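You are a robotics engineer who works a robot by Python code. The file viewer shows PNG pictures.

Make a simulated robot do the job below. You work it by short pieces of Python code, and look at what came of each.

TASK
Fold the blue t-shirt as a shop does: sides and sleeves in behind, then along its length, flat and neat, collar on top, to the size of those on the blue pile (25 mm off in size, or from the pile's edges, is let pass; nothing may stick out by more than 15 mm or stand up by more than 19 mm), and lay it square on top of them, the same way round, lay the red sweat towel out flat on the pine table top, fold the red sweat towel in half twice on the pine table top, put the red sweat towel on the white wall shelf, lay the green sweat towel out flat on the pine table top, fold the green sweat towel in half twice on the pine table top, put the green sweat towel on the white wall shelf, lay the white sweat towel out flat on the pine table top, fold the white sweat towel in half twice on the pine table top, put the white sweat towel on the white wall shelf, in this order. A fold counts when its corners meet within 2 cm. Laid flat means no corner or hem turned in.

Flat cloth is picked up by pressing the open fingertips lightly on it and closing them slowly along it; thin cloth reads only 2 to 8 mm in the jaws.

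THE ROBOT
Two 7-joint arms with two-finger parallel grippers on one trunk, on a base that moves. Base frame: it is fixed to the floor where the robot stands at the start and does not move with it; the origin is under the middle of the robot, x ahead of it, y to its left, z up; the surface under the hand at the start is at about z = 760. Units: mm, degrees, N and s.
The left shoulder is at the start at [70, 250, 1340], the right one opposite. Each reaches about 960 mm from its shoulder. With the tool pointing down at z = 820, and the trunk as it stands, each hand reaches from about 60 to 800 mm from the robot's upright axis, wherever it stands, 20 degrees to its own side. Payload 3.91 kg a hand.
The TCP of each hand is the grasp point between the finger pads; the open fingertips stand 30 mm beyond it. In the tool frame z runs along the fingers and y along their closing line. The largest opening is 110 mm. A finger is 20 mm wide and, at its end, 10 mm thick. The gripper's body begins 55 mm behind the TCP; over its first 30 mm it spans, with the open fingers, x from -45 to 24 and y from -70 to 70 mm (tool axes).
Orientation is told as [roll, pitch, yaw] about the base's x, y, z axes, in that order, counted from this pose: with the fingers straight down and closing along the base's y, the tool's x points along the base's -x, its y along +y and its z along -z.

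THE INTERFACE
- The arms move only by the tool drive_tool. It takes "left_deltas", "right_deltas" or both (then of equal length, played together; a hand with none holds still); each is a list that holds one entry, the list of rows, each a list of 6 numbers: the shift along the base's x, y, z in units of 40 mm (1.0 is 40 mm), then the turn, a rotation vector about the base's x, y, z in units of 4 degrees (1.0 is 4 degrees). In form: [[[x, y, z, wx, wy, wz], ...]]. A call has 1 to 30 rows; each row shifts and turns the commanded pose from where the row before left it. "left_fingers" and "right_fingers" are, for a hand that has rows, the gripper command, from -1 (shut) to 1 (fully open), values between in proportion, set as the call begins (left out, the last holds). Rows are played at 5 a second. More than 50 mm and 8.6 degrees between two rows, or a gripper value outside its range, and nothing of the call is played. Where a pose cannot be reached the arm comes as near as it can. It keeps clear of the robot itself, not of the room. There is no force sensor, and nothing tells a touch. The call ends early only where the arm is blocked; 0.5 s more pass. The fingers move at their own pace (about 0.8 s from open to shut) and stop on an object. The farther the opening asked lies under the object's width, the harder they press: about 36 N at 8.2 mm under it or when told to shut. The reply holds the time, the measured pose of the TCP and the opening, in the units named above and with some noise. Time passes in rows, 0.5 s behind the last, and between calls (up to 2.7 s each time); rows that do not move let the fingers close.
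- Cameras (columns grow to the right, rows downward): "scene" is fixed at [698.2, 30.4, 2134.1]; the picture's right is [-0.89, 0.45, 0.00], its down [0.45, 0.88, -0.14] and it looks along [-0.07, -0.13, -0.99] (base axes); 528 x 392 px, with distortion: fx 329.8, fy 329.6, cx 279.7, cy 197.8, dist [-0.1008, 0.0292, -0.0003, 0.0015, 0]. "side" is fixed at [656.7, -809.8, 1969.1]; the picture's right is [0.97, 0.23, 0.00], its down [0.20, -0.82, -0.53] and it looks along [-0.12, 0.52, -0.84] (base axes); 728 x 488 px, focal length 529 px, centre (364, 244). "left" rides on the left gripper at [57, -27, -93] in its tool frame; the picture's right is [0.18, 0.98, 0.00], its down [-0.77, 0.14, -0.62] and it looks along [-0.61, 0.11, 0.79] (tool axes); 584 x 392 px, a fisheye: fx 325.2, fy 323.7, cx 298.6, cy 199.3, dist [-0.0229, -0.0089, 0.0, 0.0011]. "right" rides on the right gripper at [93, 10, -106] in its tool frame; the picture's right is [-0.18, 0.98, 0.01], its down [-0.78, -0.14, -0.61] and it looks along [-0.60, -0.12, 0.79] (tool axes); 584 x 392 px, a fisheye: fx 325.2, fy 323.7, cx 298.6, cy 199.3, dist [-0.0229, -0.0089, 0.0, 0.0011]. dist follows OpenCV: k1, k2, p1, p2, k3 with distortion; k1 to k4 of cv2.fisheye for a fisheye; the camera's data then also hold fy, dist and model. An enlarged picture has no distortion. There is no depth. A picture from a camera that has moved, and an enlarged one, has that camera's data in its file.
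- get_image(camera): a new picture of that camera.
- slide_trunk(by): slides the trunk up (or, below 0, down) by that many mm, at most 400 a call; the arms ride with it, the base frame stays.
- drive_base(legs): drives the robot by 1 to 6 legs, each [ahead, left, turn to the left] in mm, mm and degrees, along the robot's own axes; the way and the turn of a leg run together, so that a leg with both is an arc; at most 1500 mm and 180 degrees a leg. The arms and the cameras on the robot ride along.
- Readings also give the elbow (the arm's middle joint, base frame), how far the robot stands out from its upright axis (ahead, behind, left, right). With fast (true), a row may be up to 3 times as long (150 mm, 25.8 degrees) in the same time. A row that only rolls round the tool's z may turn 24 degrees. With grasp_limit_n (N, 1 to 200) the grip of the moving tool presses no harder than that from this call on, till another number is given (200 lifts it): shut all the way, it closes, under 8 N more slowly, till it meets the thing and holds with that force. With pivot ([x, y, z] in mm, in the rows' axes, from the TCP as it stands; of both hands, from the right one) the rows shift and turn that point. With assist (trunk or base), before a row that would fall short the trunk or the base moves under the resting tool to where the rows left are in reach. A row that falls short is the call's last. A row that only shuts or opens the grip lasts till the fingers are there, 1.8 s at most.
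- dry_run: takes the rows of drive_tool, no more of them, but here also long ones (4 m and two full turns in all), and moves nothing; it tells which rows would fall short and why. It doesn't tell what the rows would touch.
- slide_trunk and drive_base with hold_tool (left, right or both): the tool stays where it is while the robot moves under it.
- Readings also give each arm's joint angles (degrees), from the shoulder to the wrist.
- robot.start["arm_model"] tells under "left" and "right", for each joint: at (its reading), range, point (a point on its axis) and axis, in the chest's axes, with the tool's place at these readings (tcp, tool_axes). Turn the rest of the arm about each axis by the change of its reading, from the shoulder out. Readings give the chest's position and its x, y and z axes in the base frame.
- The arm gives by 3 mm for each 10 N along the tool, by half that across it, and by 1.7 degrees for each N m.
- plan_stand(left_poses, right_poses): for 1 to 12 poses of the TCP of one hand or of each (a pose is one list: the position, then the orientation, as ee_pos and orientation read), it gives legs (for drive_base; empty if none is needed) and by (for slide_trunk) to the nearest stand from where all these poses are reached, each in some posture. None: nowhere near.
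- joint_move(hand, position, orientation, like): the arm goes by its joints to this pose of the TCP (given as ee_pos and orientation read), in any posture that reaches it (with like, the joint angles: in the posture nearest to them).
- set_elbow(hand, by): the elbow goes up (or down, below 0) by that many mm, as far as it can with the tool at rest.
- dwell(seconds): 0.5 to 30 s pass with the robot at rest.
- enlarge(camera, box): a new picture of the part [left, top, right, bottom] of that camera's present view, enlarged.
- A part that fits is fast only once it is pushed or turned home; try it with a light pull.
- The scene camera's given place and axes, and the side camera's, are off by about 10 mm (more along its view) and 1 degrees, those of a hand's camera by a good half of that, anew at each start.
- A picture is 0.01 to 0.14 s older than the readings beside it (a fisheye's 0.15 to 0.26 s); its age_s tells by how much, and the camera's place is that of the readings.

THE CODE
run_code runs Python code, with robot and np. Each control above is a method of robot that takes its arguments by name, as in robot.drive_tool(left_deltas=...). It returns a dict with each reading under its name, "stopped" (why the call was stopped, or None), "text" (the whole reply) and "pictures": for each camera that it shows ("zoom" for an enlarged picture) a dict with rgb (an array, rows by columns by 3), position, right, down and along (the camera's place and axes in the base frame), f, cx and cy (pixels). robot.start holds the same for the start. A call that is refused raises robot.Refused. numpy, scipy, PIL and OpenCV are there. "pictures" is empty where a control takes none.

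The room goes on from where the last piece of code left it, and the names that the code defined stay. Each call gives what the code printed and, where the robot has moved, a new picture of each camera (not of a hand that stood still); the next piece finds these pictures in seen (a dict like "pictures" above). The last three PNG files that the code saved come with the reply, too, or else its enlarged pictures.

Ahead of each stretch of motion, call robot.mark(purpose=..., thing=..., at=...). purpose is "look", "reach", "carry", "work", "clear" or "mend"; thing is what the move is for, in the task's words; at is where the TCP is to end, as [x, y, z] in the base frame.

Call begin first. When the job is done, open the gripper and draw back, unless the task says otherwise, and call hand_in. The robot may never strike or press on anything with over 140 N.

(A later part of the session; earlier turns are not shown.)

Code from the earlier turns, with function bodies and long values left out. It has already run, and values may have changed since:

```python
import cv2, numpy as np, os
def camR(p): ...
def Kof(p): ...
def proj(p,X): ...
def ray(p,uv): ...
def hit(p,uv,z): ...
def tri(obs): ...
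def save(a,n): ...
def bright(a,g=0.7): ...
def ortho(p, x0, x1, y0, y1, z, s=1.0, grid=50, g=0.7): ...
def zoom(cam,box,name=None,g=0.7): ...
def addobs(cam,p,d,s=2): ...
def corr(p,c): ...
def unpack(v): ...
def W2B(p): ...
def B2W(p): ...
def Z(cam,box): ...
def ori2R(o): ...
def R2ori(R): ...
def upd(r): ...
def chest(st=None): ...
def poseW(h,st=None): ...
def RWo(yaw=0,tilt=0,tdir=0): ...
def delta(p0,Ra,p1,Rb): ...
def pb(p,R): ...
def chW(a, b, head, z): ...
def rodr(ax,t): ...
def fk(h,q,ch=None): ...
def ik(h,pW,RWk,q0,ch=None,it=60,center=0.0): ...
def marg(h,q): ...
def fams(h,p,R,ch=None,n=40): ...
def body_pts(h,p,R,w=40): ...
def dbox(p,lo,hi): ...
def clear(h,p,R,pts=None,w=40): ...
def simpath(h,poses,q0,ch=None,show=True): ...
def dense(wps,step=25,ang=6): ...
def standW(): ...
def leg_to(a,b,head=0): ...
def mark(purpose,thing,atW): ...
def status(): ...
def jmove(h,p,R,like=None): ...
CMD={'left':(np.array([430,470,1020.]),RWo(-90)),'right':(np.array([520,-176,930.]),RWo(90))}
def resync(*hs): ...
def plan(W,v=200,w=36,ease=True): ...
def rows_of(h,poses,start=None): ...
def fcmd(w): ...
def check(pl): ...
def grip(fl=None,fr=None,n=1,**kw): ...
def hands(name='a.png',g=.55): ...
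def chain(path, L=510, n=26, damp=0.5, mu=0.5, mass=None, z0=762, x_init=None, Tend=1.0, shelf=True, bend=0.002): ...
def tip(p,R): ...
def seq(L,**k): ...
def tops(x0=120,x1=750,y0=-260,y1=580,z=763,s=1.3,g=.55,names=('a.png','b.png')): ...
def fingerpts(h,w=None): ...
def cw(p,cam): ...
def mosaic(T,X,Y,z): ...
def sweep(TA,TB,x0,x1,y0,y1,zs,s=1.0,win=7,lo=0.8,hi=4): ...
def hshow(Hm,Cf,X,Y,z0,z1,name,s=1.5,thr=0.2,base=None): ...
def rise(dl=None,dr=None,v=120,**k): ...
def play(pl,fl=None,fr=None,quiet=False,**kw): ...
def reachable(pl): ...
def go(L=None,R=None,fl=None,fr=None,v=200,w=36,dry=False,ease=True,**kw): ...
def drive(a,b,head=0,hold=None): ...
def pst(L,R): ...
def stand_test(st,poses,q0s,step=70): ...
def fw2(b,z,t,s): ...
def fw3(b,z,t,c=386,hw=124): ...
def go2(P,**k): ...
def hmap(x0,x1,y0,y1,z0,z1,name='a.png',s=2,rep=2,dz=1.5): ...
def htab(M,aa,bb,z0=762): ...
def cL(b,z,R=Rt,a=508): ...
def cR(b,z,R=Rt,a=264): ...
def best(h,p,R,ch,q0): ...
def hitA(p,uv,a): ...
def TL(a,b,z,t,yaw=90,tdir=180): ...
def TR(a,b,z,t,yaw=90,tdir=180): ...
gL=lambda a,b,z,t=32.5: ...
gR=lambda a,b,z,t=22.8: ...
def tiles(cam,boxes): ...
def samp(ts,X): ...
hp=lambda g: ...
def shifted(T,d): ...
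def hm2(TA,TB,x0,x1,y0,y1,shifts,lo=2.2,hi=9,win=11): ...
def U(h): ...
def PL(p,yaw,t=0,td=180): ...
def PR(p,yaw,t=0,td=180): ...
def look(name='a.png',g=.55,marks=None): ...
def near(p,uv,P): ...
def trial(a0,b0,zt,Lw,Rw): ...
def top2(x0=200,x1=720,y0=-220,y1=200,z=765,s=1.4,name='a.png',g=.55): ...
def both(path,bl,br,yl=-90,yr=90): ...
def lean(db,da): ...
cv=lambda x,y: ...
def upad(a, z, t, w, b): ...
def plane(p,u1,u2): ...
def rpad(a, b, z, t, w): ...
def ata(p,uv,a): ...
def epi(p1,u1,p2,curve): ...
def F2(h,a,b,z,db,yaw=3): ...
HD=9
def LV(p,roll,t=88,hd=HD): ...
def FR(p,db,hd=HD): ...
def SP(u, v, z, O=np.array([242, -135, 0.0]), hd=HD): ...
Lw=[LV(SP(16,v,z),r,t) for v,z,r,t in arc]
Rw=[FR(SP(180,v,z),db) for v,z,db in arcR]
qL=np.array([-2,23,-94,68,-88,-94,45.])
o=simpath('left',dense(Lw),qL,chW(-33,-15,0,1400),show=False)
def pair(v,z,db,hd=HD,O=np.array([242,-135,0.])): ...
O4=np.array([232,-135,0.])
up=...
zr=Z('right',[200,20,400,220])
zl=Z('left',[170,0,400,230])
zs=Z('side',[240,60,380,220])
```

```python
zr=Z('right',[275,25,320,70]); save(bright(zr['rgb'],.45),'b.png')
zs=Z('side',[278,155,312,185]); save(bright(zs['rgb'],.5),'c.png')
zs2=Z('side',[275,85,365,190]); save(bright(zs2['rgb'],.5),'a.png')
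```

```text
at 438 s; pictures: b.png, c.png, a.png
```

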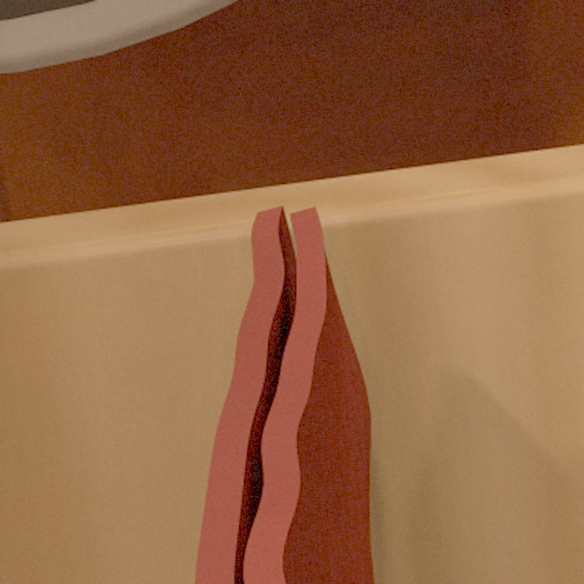

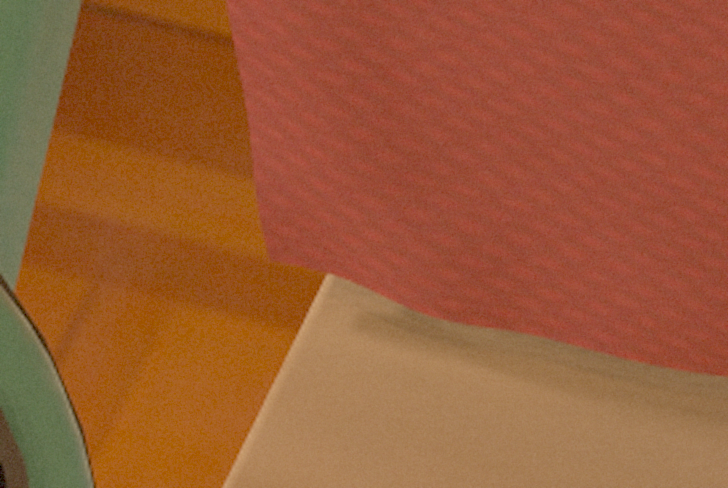

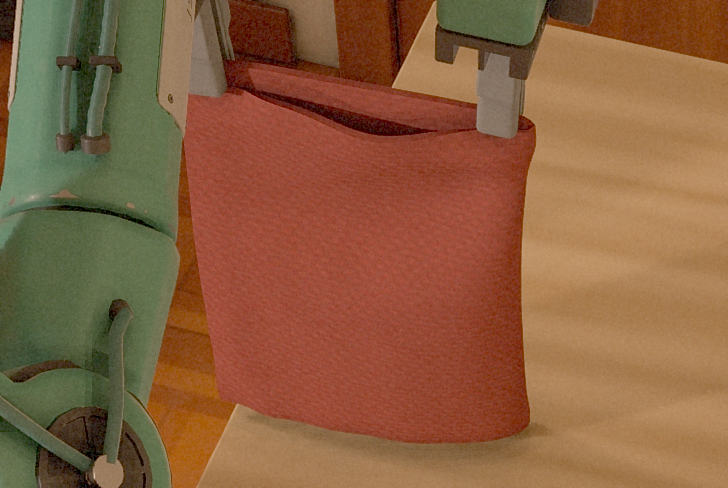

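```python
X,e=tri([(zs,(268,261)),(zr,(268,210))]); print(X,e)
zt=1046-(X[2]-760); print(zt)
def pr(b,z,db,aR=254,sep=166,hd=0):
    t1,td1=lean(db,3); t2,td2=lean(db,-3)
    return PL([aR+sep,b,z],hd,t1,td1),PR([aR,b+2,z],hd,t2,td2)
p1=[pr(-20,1052,0),pr(-150,zt+14,0)]
pl=go(L=[x[0] for x in p1],R=[x[1] for x in p1],dry=True,v=170)
print(np.linalg.norm(CMD['left'][0]+CMD['left'][1][:,2]*30-CMD['right'][0]-CMD['right'][1][:,2]*30))
```

```text
[211.6 126.4 773.1] [array([-2.9,  1.1]), array([2.4, 2.8])]
1032.9407396359227
left err 0 margin 17 clear shelf/wall/table [253.1 496.  340. ] q end [ 75.4  -5.8 -99.7  83.8  79.3 -80.6  91.1] elbow [ 422.4  214.8 1334.7]
right err 9 margin 1 clear shelf/wall/table [283.7 507.1 335.3] q end [  32.6   47.4  -72.3  143.    43.2 -101.3   84.6] elbow [ 203.2 -508.5 1203.1]
rows 10 dry: right hand would fall short: row 10 (row 10: joint 4 at its end (1 is at the shoulder); short by 7.0 mm and 0.0 degrees; the last pose is in reach with the trunk moved by 50.0 mm; with assist the robot looks for a place from which the rows are in reach)
164.06733373831605
at 438 s; pictures: scene, side
```

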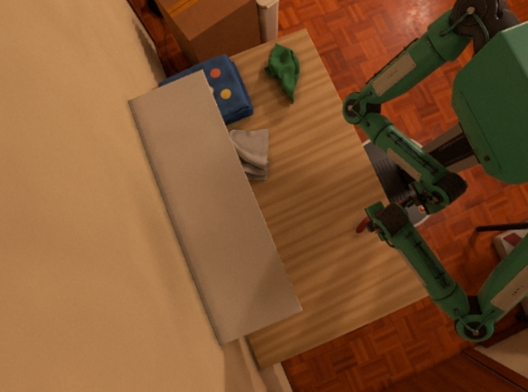

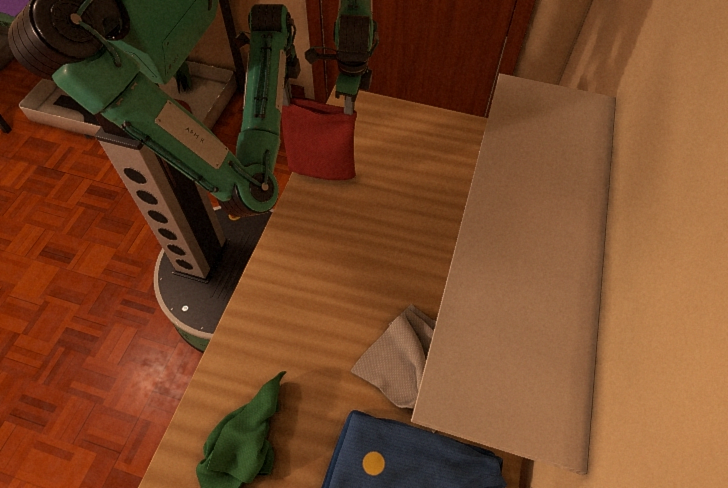

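```python
print(tri([(zs2,(528,428)),(zl,(376,175))]))
P_=lambda b,z,db: pr(b,z,db,aR=266,sep=164)
p1=[P_(10,1054,0),P_(-100,1050,0)]
p2=[P_(-72,1036,0),P_(-30,1024,2),P_(20,1008,5),P_(72,978,8),P_(108,938,8),P_(122,900,4)]
pl=go(L=[x[0] for x in p1+p2],R=[x[1] for x in p1+p2],dry=True,v=170)
```

```text
(array([394.4, 182.8, 744.7]), [array([-3.4,  0.9]), array([0.9, 4.3])])
left err 0 margin 23 clear shelf/wall/table [225.5 495.3 190.3] q end [ 55.8  32.2 -95.2  99.6  60.5 -70.5  72.3] elbow [ 326.2  469.7 1239. ]
right err 0 margin 4 clear shelf/wall/table [283.7 505.5 185.6] q end [  50.4    1.  -106.4   99.    46.2  -87.3  107.2] elbow [ 347.6 -214.  1179.6]
rows 17 dry: every row is in reach
at 438 s; pictures: scene, side
```

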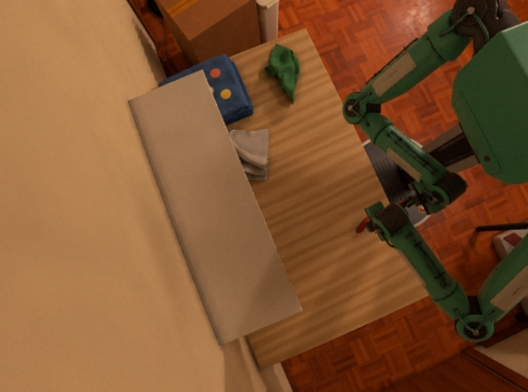

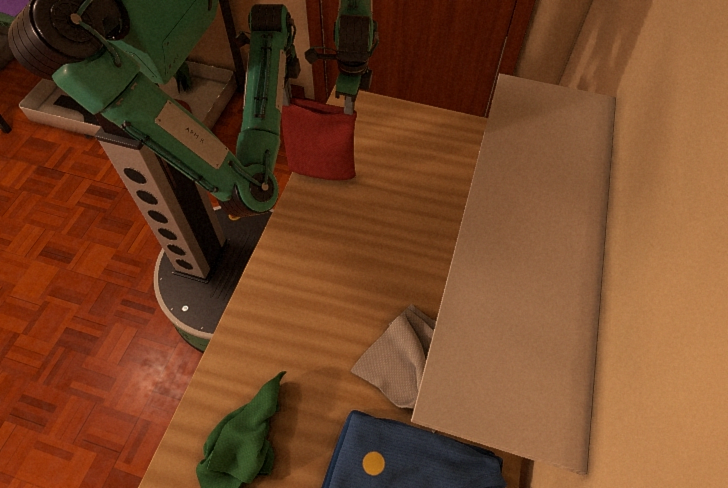

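```python
mark('mend','red sweat towel',[266,124,930])
go(L=[x[0] for x in p1],R=[x[1] for x in p1],v=150)
go(L=[x[0] for x in p2],R=[x[1] for x in p2],v=120)
Rp=cw(robot.get_image(camera='right')['pictures']['right'],'right'); Lp=cw(robot.get_image(camera='left')['pictures']['left'],'left')
save(np.hstack([bright(Lp['rgb'],.5),bright(Rp['rgb'],.5)]),'b.png')
zs=Z('side',[245,140,375,270]); save(bright(zs['rgb'],.5),'c.png')
```

```text
left [ 430. -100. 1084.] dev [-1.5  0.   0.3] 0.3deg w 2.9 q [  58.    2.  -79.   92.   61. -100.   84.] elb [ 380.  264. 1226.]
right [ 263.5  -98.2 1079.4] dev [-0.9 -0.2  0.4] 0.2deg w 4.2 q [ 55.  38. -94. 141.  50. -96. 102.] elb [ 311. -461. 1250.]
t 441.4 chest z 1437.4
left [430.6 123.9 934.8] dev [-1.  -0.2  1.2] 0.4deg w 2.6 q [ 45.  32. -81. 101.  54. -79.  68.] elb [ 287.  468. 1194.]
right [263.8 125.4 929.6] dev [-0.6 -0.7  0.7] 0.2deg w 4.2 q [  48.    1. -105.   99.   44.  -90.  106.] elb [ 339. -218. 1168.]
t 445.4 chest z 1437.0
at 446 s; pictures: scene, right, left, side, b.png, c.png
```

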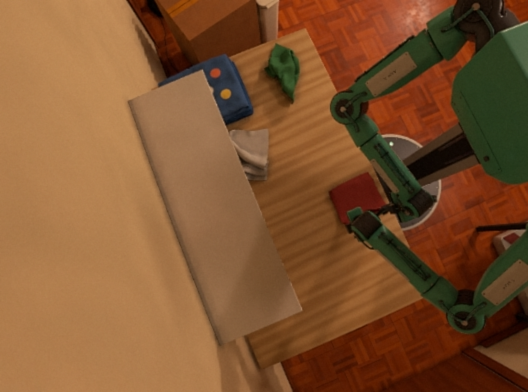

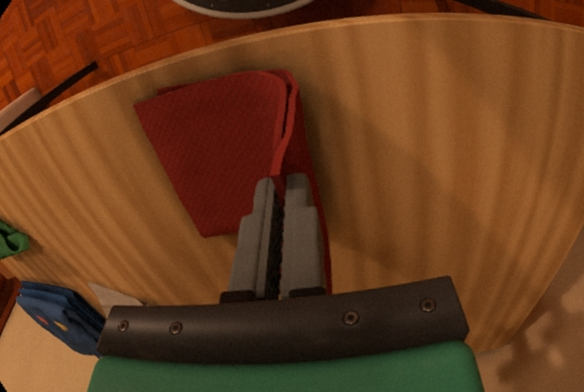

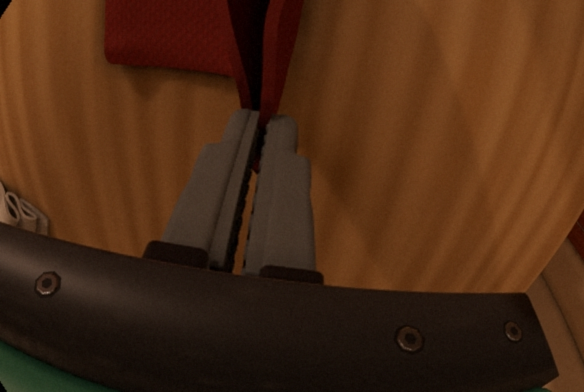

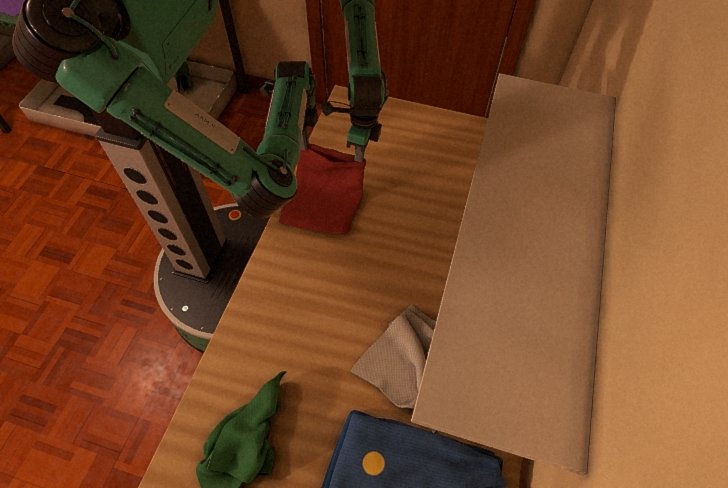

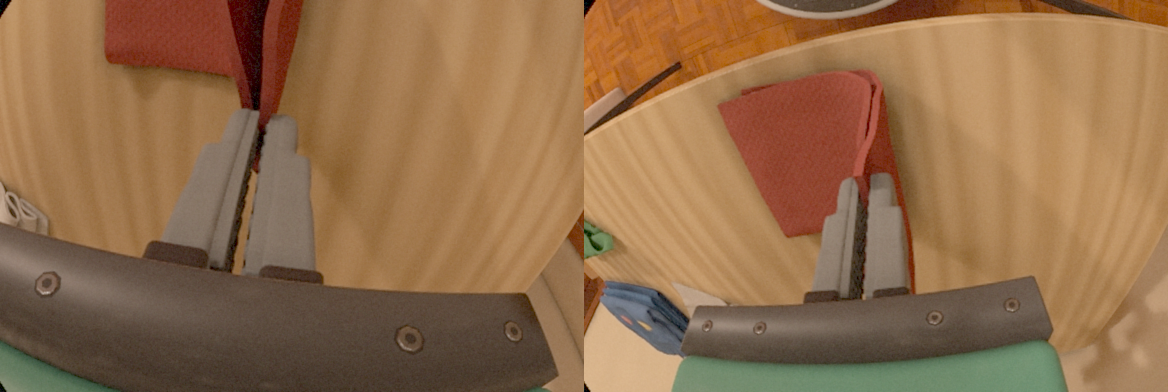

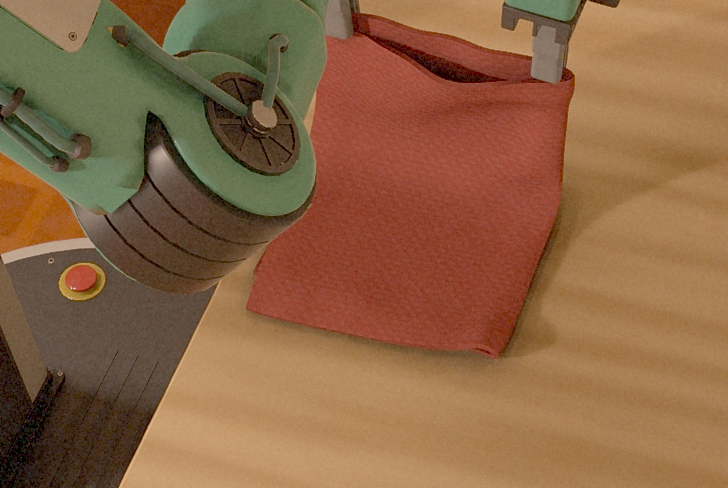

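```python
zr=Z('right',[120,65,190,135]); save(bright(zr['rgb'],.45),'b.png')
zs=Z('side',[268,200,308,232]); save(bright(zs['rgb'],.5),'c.png')
zs2=Z('side',[272,195,362,245]); save(bright(zs2['rgb'],.5),'a.png')
```

```text
at 446 s; pictures: b.png, c.png, a.png
```

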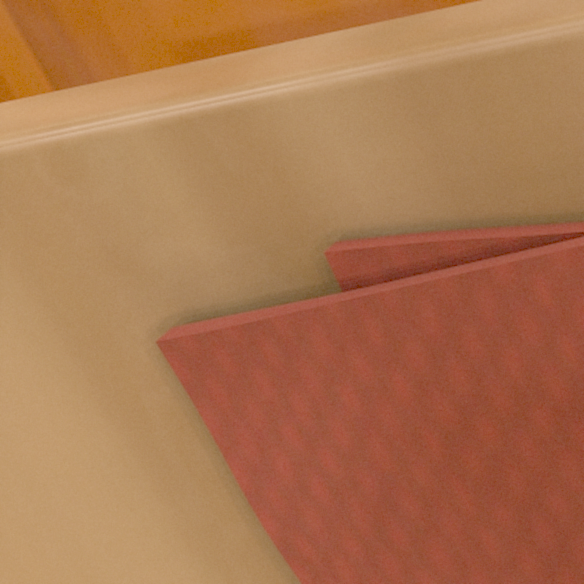

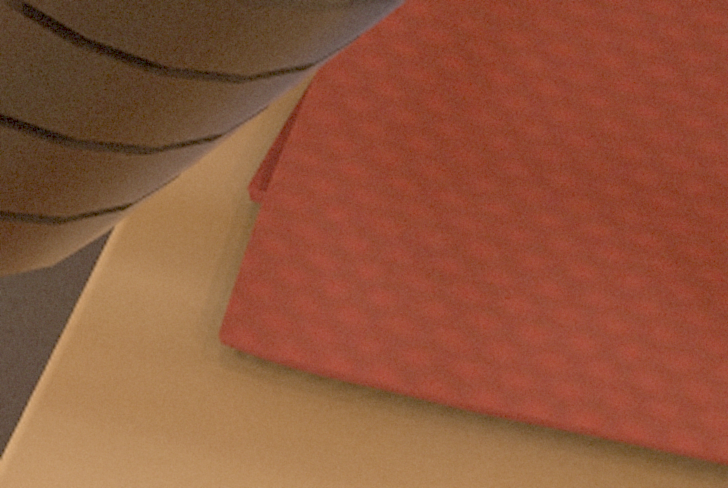

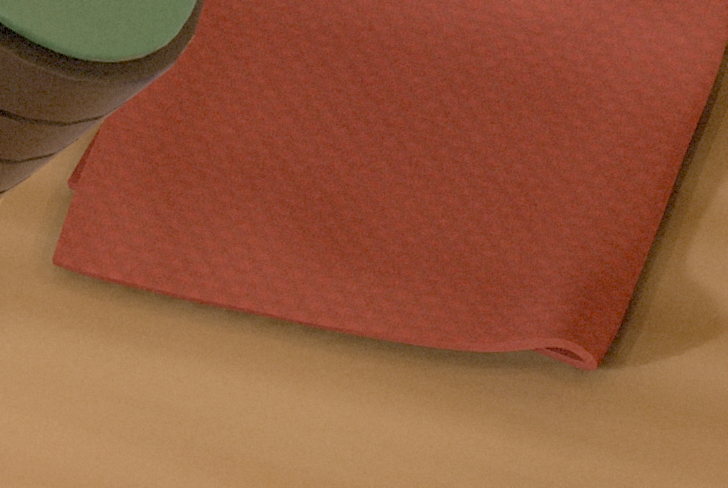

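```python
print('bottom',hit(zr,(325,252),764),'2nd',hit(zr,(157,341),768.5)); print(hit(zs,(250,187),764.5),hit(zs,(220,336),769))
```

```text
bottom [235.9 -14.2 764. ] 2nd [242.8 -44.6 768.5]
[240.  -12.2 764.5] [248.8 -47.2 769. ]
at 446 s; pictures: none, as the robot has not moved
```

```python
mark('mend','red sweat towel',[213,250,806])
drive(-33,118,0.5,hold='both')
def pr2(a,b,z,db,hd):
    t1,td1=lean(db,3); t2,td2=lean(db,-3)
    return PL(np.array([a,b-2,z])+164*U(hd),hd,t1,td1+hd),PR([a,b,z],hd,t2,td2+hd)
p=[pr2(248,165,862,10,3),pr2(230,208,815,20,7),pr2(219,240,778,30,9)]
pl=go(L=[x[0] for x in p],R=[x[1] for x in p],dry=True,v=110)
```

```text
left [430.4 123.7 934.7] ori [-3.8  3.1  0.1] w 2.6 q [ 45.9  19.  -82.4  93.6  52.1 -82.2  73.2] elb [ 317.7  483.9 1172.3]
right [263.1 125.8 929.3] ori [-4.1 -3.  -0.2] w 4.2 q [  49.7   15.5 -106.9  112.    41.3  -87.5  106.4] elb [ 335.8 -215.3 1180.9]
stand [-33.6 123.7   0.3] chest z 1437.4 t 448.3 stopped None
left err 0 margin 37 clear shelf/wall/table [229.2 499.2  45.4] q end [ 27.4  42.2 -77.9  90.2  66.1 -37.3  48.1] elbow [ 186.6  629.1 1163.9]
right err 0 margin 8 clear shelf/wall/table [325.7 591.6  41.8] q end [  26.7  -15.4 -103.3   61.3   25.9 -102.1   85.9] elbow [ 208.9   -0.2 1095.9]
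rows 11 dry: right hand would fall short: row 10, 11 (row 10: the arm would meet the robot's body; short by 11.0 mm and 2.0 degrees; the last pose is in reach with the trunk moved by -150.0 mm; with assist the robot looks for a place from which the rows are in reach)
at 448 s; pictures: scene, side
```

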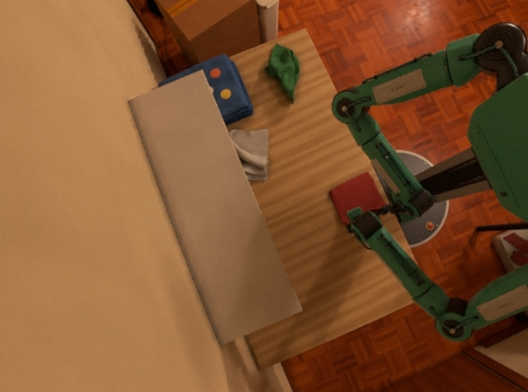

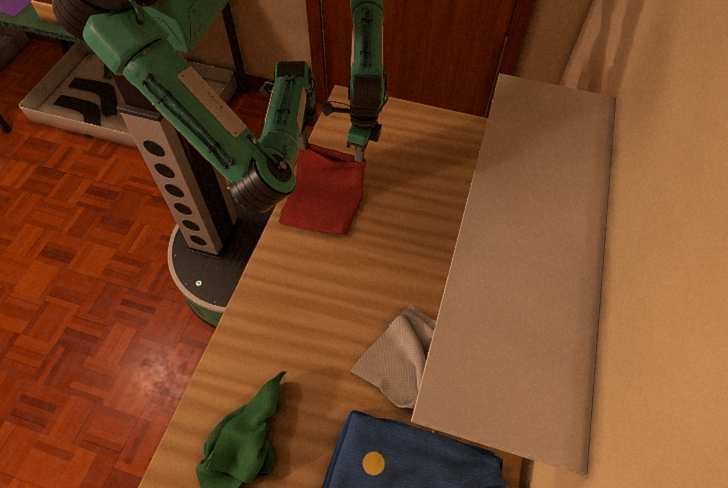

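```python
def pr2(a,b,z,db,hd,dbr=None):
    t1,td1=lean(db,3); t2,td2=lean(db if dbr is None else dbr,-1)
    return PL(np.array([a,b-2,z])+164*U(hd),hd,t1,td1+hd),PR([a,b,z],hd,t2,td2+hd)
p=[pr2(248,165,862,10,3,8),pr2(231,208,815,18,7,13),pr2(221,238,776,26,9,16)]
pl=go(L=[x[0] for x in p],R=[x[1] for x in p],dry=True,v=110)
try: reachable(pl); ok=True
except Exception as e: print(e); ok=False
if ok:
    play(pl)
    a_,b_=top2(150,500,-120,330,z=766,s=1.5,name='a.png')
    zl,zr=look('b.png')
```

```text
left err 0 margin 37 clear shelf/wall/table [229.2 499.2  47.4] q end [ 28.6  40.9 -78.7  90.5  60.7 -41.1  53.9] elbow [ 194.7  621.8 1161.7]
right err 0 margin 16 clear shelf/wall/table [326.1 591.9  52.8] q end [  28.3   -6.8 -100.4   73.8   27.6  -92.6   85.8] elbow [ 226.3  -58.4 1088.6]
rows 11 dry: every row is in reach
left [381.9 275.6 806.5] dev [-0.6  0.7 -0.1] 0.2deg w 2.6 q [ 28.  41. -78.  91.  60. -41.  54.] elb [ 191.  621. 1163.]
right [218.8 246.5 804.7] dev [-0.4  0.4  0.9] 0.2deg w 4.2 q [  39.  -10. -114.   74.   42.  -86.   96.] elb [ 280.  -38. 1128.]
t 450.9 chest z 1437.4
at 451 s; pictures: scene, right, left, side, a.png, b.png
```

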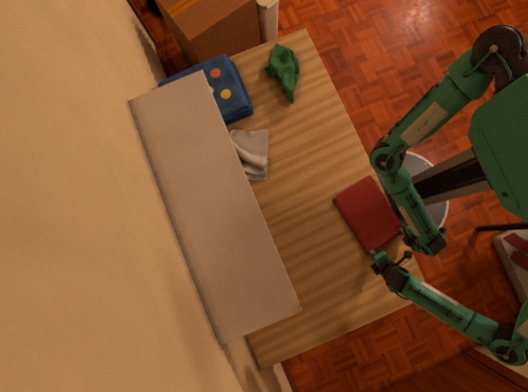

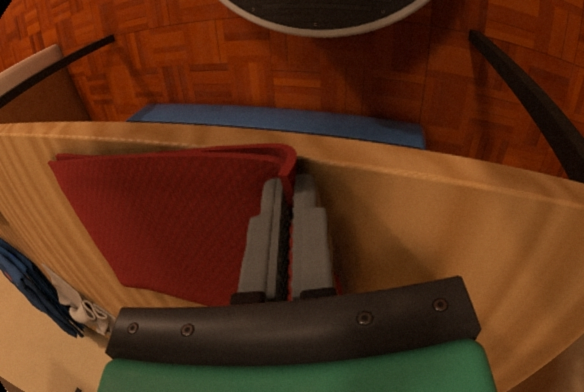

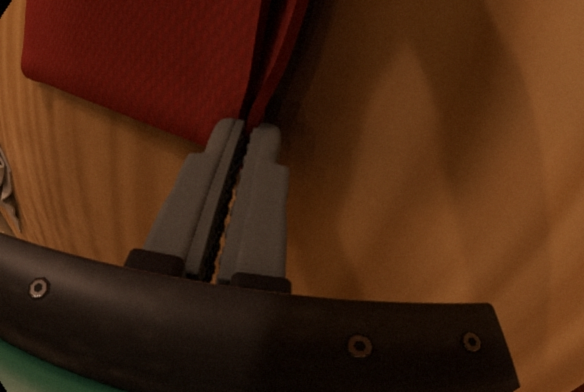

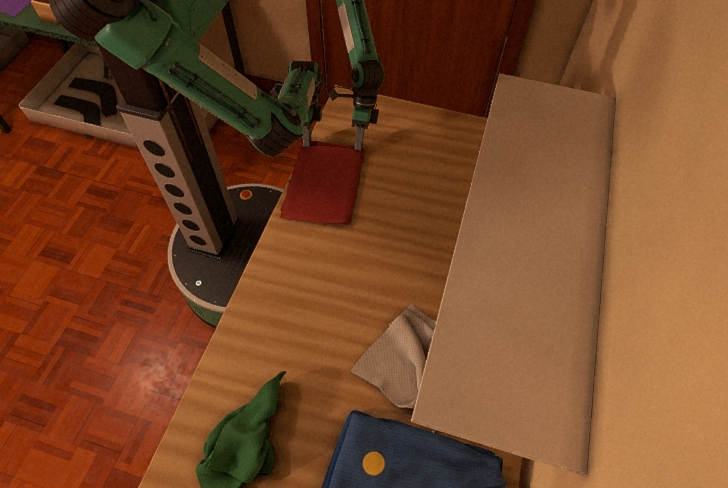

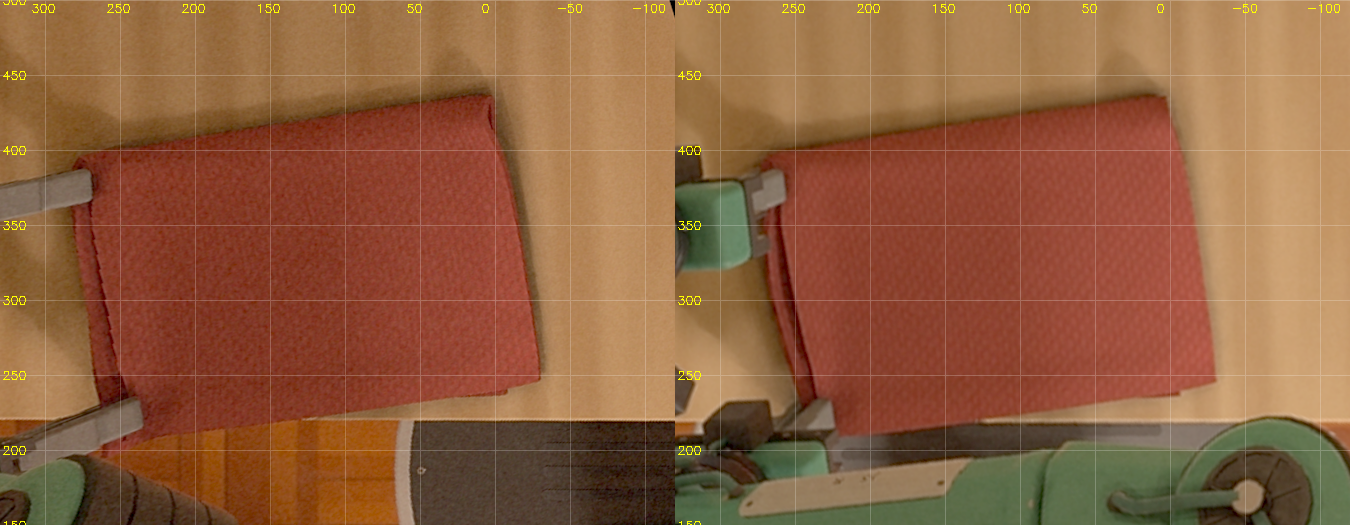

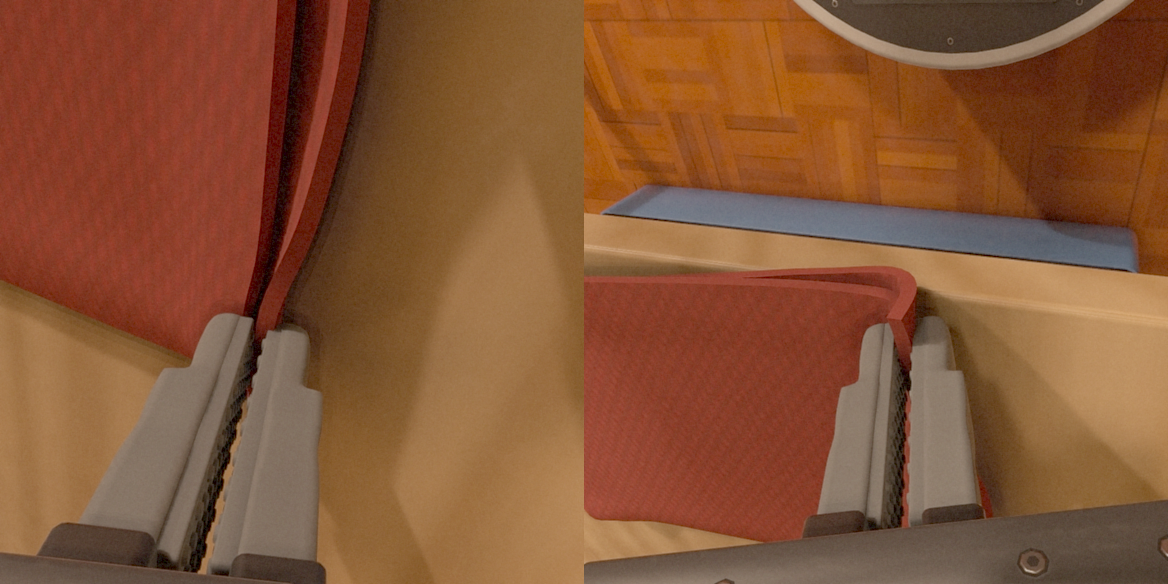

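```python
mark('clear','red sweat towel',[250,255,835])
grip(28,30,n=2)
t2,td2=lean(8,-1)
go(L=[PL([382,272,800],9,24,95),PL([345,330,870],-10,22,120)],R=[PR([222,244,800],9,14,100),PR([246,243,808],9,t2,td2+9)],fr=44,v=110)
a_,b_=top2(150,500,-120,330,z=766,s=1.5,name='a.png')
zr=Z('right',[200,60,420,280]); save(bright(zr['rgb'],.45),'b.png')
```

```text
left [382.  275.8 806.6] dev [-0.4  0.9 -0. ] 0.2deg w 27.6 q [ 28.  41. -78.  91.  60. -41.  54.] elb [ 191.  621. 1163.]
right [219.2 246.8 803.9] dev [0.  0.7 0.1] 0.3deg w 30.2 q [  39.  -10. -114.   74.   43.  -86.   96.] elb [ 280.  -38. 1128.]
t 452.2 chest z 1437.3
left [339.  340.7 901.5] dev [-0.4  1.  -0. ] 0.2deg w 27.6 q [ 26.  58. -78. 116.  36. -46.  56.] elb [ 145.  699. 1234.]
right [244.9 247.4 836.8] dev [0.1 0.3 0.1] 0.2deg w 44.2 q [  43.   -5. -111.   82.   43.  -82.   95.] elb [ 305.  -74. 1142.]
t 454.0 chest z 1438.4
at 454 s; pictures: scene, right, left, side, a.png, b.png
```

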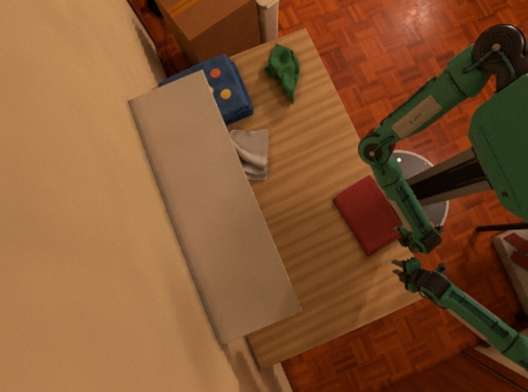

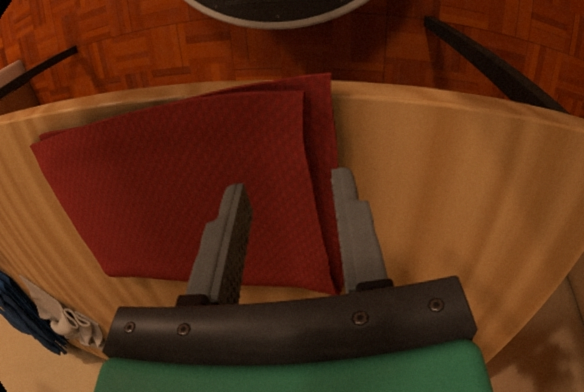

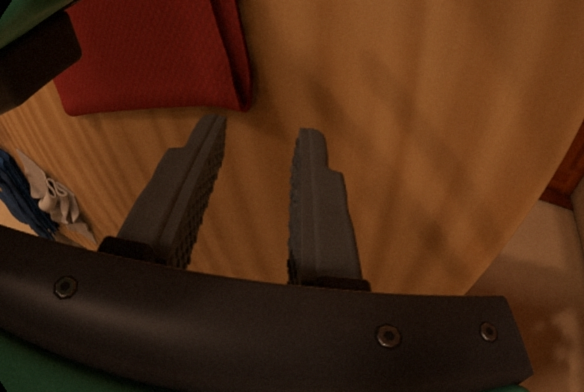

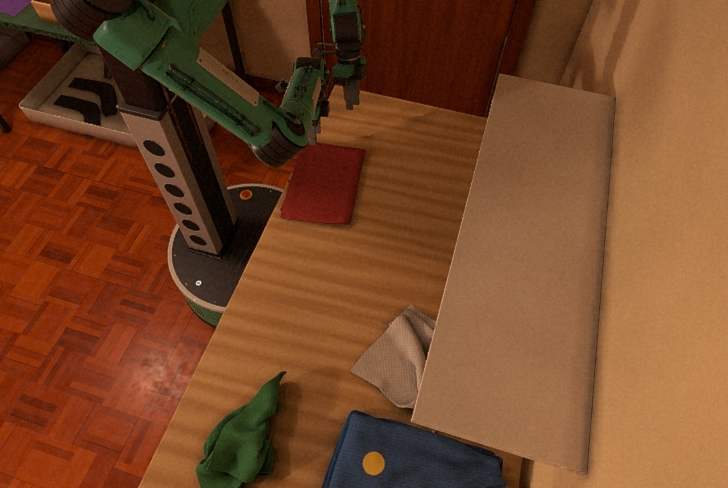

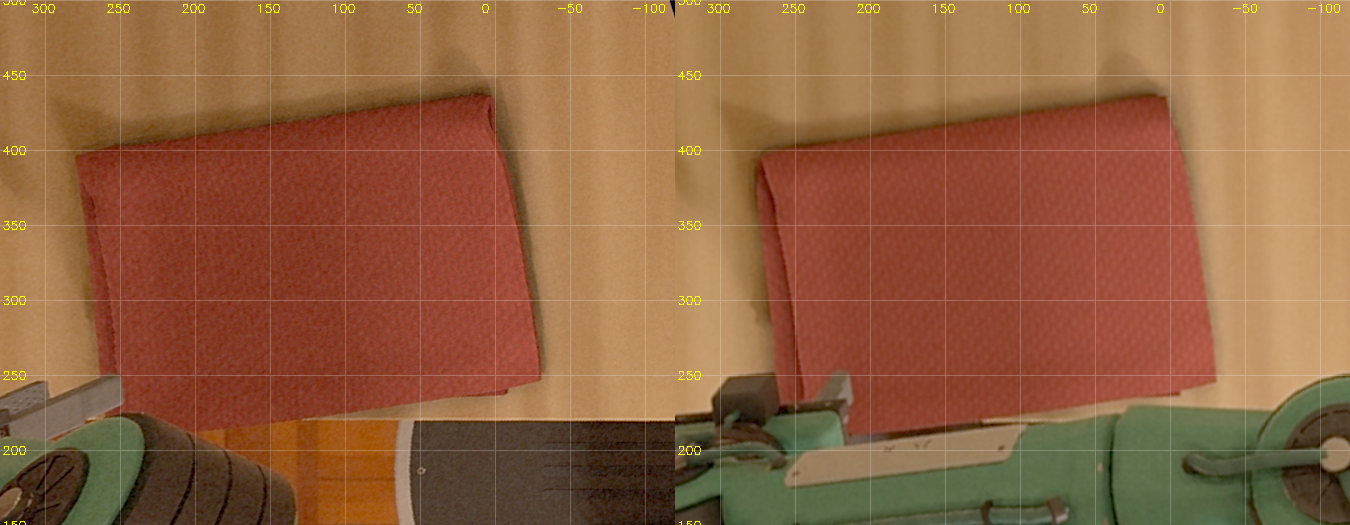

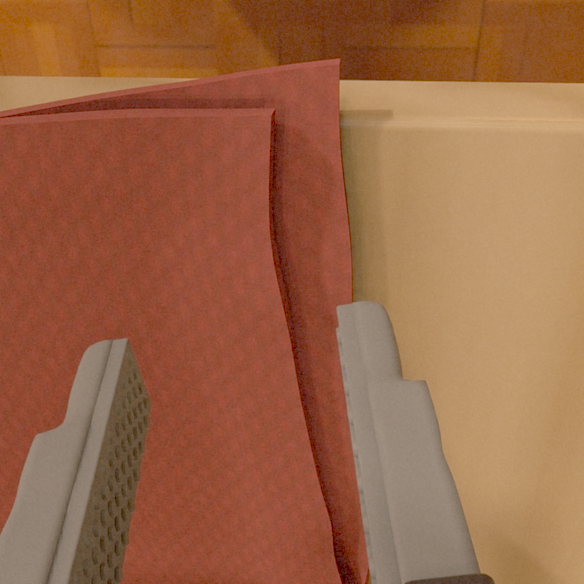

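```python
print('lower corner',hit(zr,(339,66),763),'upper',hit(zr,(269,116),770),hit(zr,(269,116),773))
print('lower edge',hit(zr,(347,220),764),hit(zr,(352,290),764),'upper edge',hit(zr,(270,230),770),hit(zr,(280,290),770),hit(zr,(298,400),769))
print('table edge',hit(zr,(420,123),760))
zs=Z('side',[268,195,308,228]); save(bright(zs['rgb'],.5),'c.png')
zl=Z('left',[150,0,300,150]); save(bright(zl['rgb'],.45),'b.png')
```

```text
lower corner [199.6 259.3 763. ] upper [208.4 244.4 770. ] [207.2 244.8 773. ]
lower edge [236.9 262.6 764. ] [257.8 264.8 764. ] upper edge [237.3 243.9 770. ] [255.  246.1 770. ] [294.3 250.8 769. ]
table edge [213.2 278.4 760. ]
at 454 s; pictures: c.png, b.png
```

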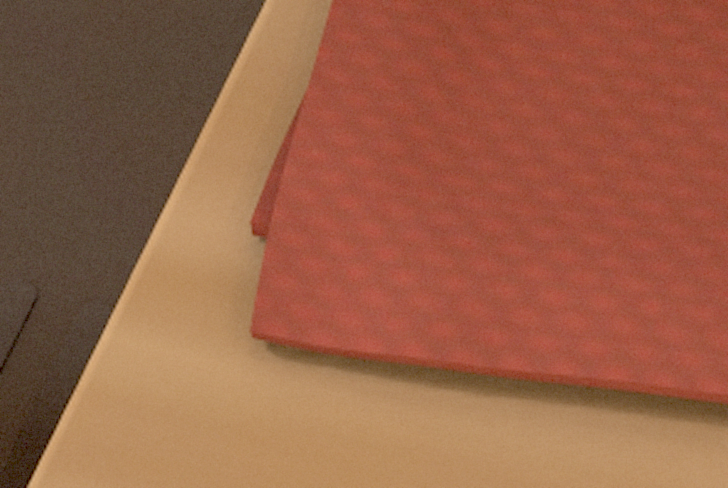

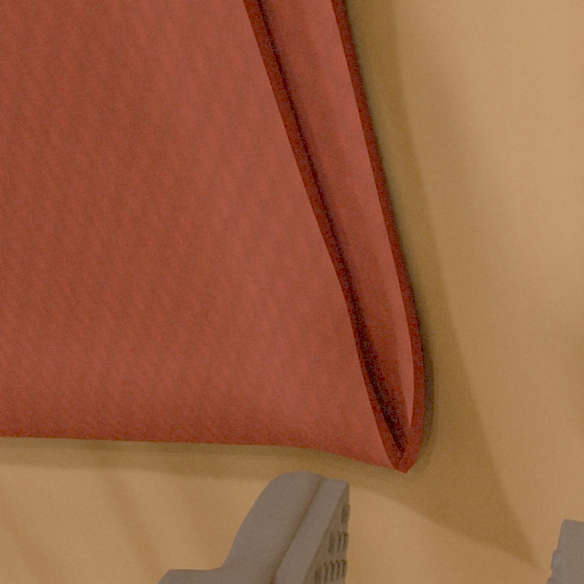

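```python
A1,B1=hit(zs,(252,331),769),hit(zs,(252,224),764.5); print(A1,B1)
zr2=Z('right',[20,60,200,200]); zr3=Z('right',[160,40,340,180]); save(np.hstack([bright(zr2['rgb'],.45),bright(zr3['rgb'],.45)]),'b.png')
zr4=Z('right',[22,115,82,175]); save(bright(zr4['rgb'],.45),'c.png')
```

```text
[247.9 -31.2 769. ] [237.   -5.5 764.5]
at 454 s; pictures: b.png, c.png
```

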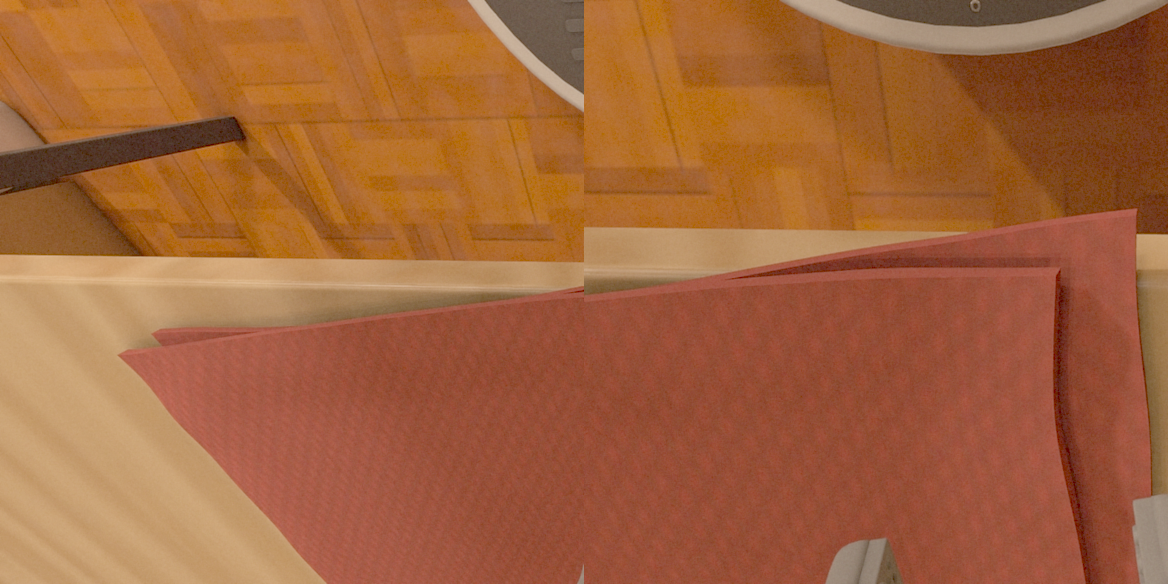

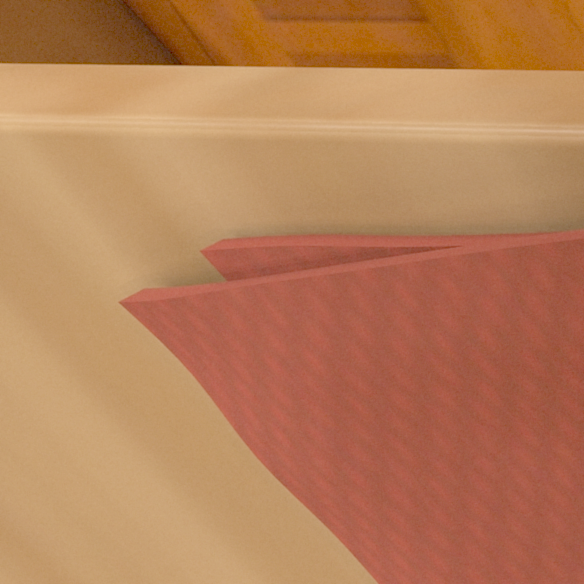

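```python
Br,Ar=hit(zr4,(201,251),764),hit(zr4,(119,301),768.5); Bl,Al=hit(zr,(339,66),763),hit(zr,(269,116),770)
print(Br,Ar,np.linalg.norm(Br-Bl),np.linalg.norm(Ar-Al))
print(tri([(zr4,(201,251)),(zs,(252,224))]),tri([(zr4,(119,301)),(zs,(252,331))]))
zs2=Z('side',[272,135,372,230]); save(bright(zs2['rgb'],.7),'c.png')
zc=Z('scene',[325,165,415,260]); save(bright(zc['rgb'],.7),'b.png')
```

```text
[233.3  -6.9 764. ] [240.9 -24.8 768.5] 268.39066780279734 271.0969133864021
(array([234.9,  -5.8, 764. ]), [array([12.7,  9.4]), array([-10.4,   0. ])]) (array([244.5, -29.4, 765.1]), [array([13.1,  9. ]), array([-10.7,   0.1])])
at 454 s; pictures: c.png, b.png
```

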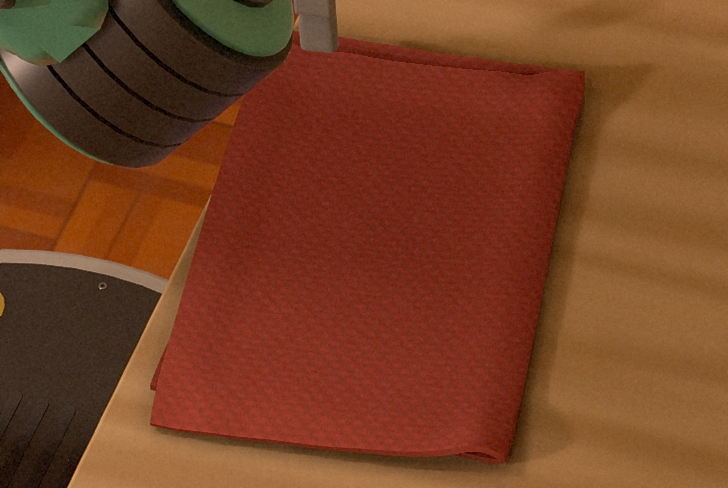

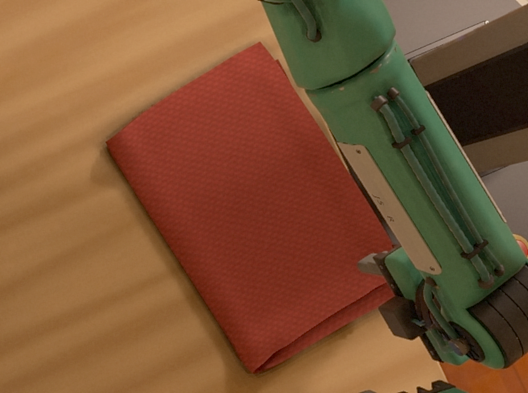

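```python
mark('mend','red sweat towel',[242,253,793])
t2,td2=lean(11,0)
Lw=[PL([240,330,860],-45,45,160),PL([150,275,790],-81,84,189)]
Rw=[PR([243,247,782],9,t2,td2+9),PR([243,247,763.3],9,t2,td2+9)]
pl=go(L=Lw,R=Rw,dry=True,v=150,w=40)
print([round(np.linalg.norm(a[0]-b[0])) for a,b in zip(pl['left'],pl['right'])])
```

```text
left err 0 margin 21 clear shelf/wall/table [392.8 616.1 114.7] q end [ -23.1   20.2  -66.7   72.6 -104.7  -85.5   42.8] elbow [-102.5  495.8 1083. ]
right err 0 margin 18 clear shelf/wall/table [372.2 642.1  44.1] q end [ 26.1  -5.4 -94.1  71.6  25.1 -87.2  79.2] elbow [ 214.3  -66.3 1082.9]
rows 16 dry: left hand would fall short: row 3, 4 (row 3: the arm would meet the other arm; short by 17.0 mm and 6.0 degrees; no clear posture reaches the last pose from here; it does with the base -71.0 mm ahead and 71.0 to the left; it does with the tool turned by [-1.0, 15.0, 0.0] degrees about the base axes; with assist the robot looks for a place from which the rows are in reach)
right hand would fall short: row 3 (row 3: the arm would meet the other arm; short by 4.0 mm and 0.0 degrees; another posture of the arm reaches the last pose; with assist the robot looks for a place from which the rows are in reach)
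[142, 131, 124, 118, 115, 114, 115, 116, 116, 115, 115, 114, 115, 117, 121, 123]
at 454 s; pictures: scene, side
```

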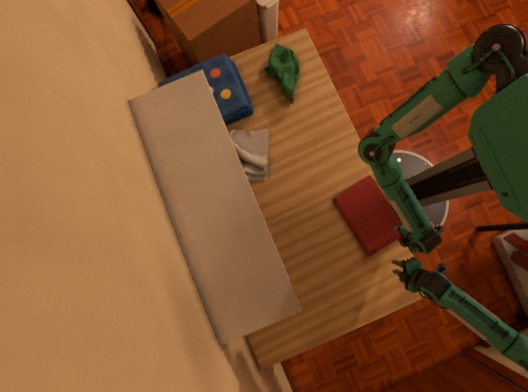

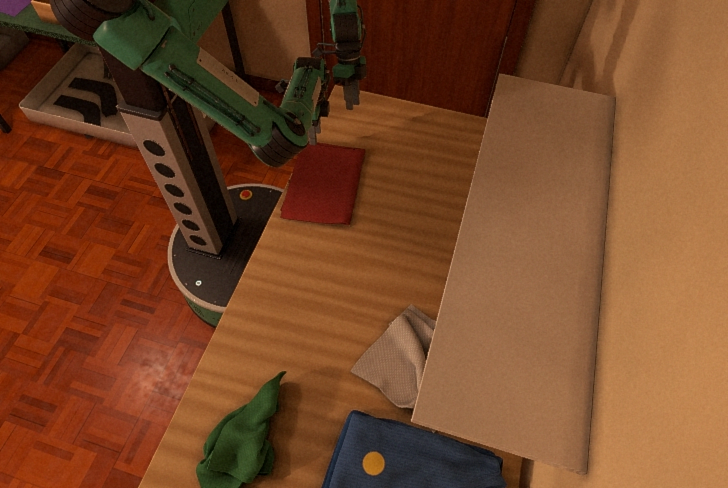

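```python
go(R=Rw,fr=38,v=[90,35])
grip(None,21,n=2,grasp_limit_n=15)
zr=Z('right',[215,90,415,290]); save(bright(zr['rgb'],.45),'b.png')
zl=Z('left',[100,0,300,200]); save(bright(zl['rgb'],.45),'c.png')
a_,b_=top2(150,500,-120,330,z=766,s=1.5,name='a.png')
```

```text
right [242.3 253.4 796.9] dev [0.2 0.8 5.2] 0.1deg w 37.5 q [  39.   -8. -112.   72.   42.  -80.   91.] elb [ 284.  -49. 1129.]
t 455.2 chest z 1438.8
right [241.4 254.6 795.5] dev [-0.7  1.9  3.8] 0.4deg w 20.9 q [  39.   -9. -112.   72.   42.  -80.   92.] elb [ 283.  -50. 1129.]
t 457.4 chest z 1438.4
at 457 s; pictures: scene, right, side, b.png, c.png, a.png
```

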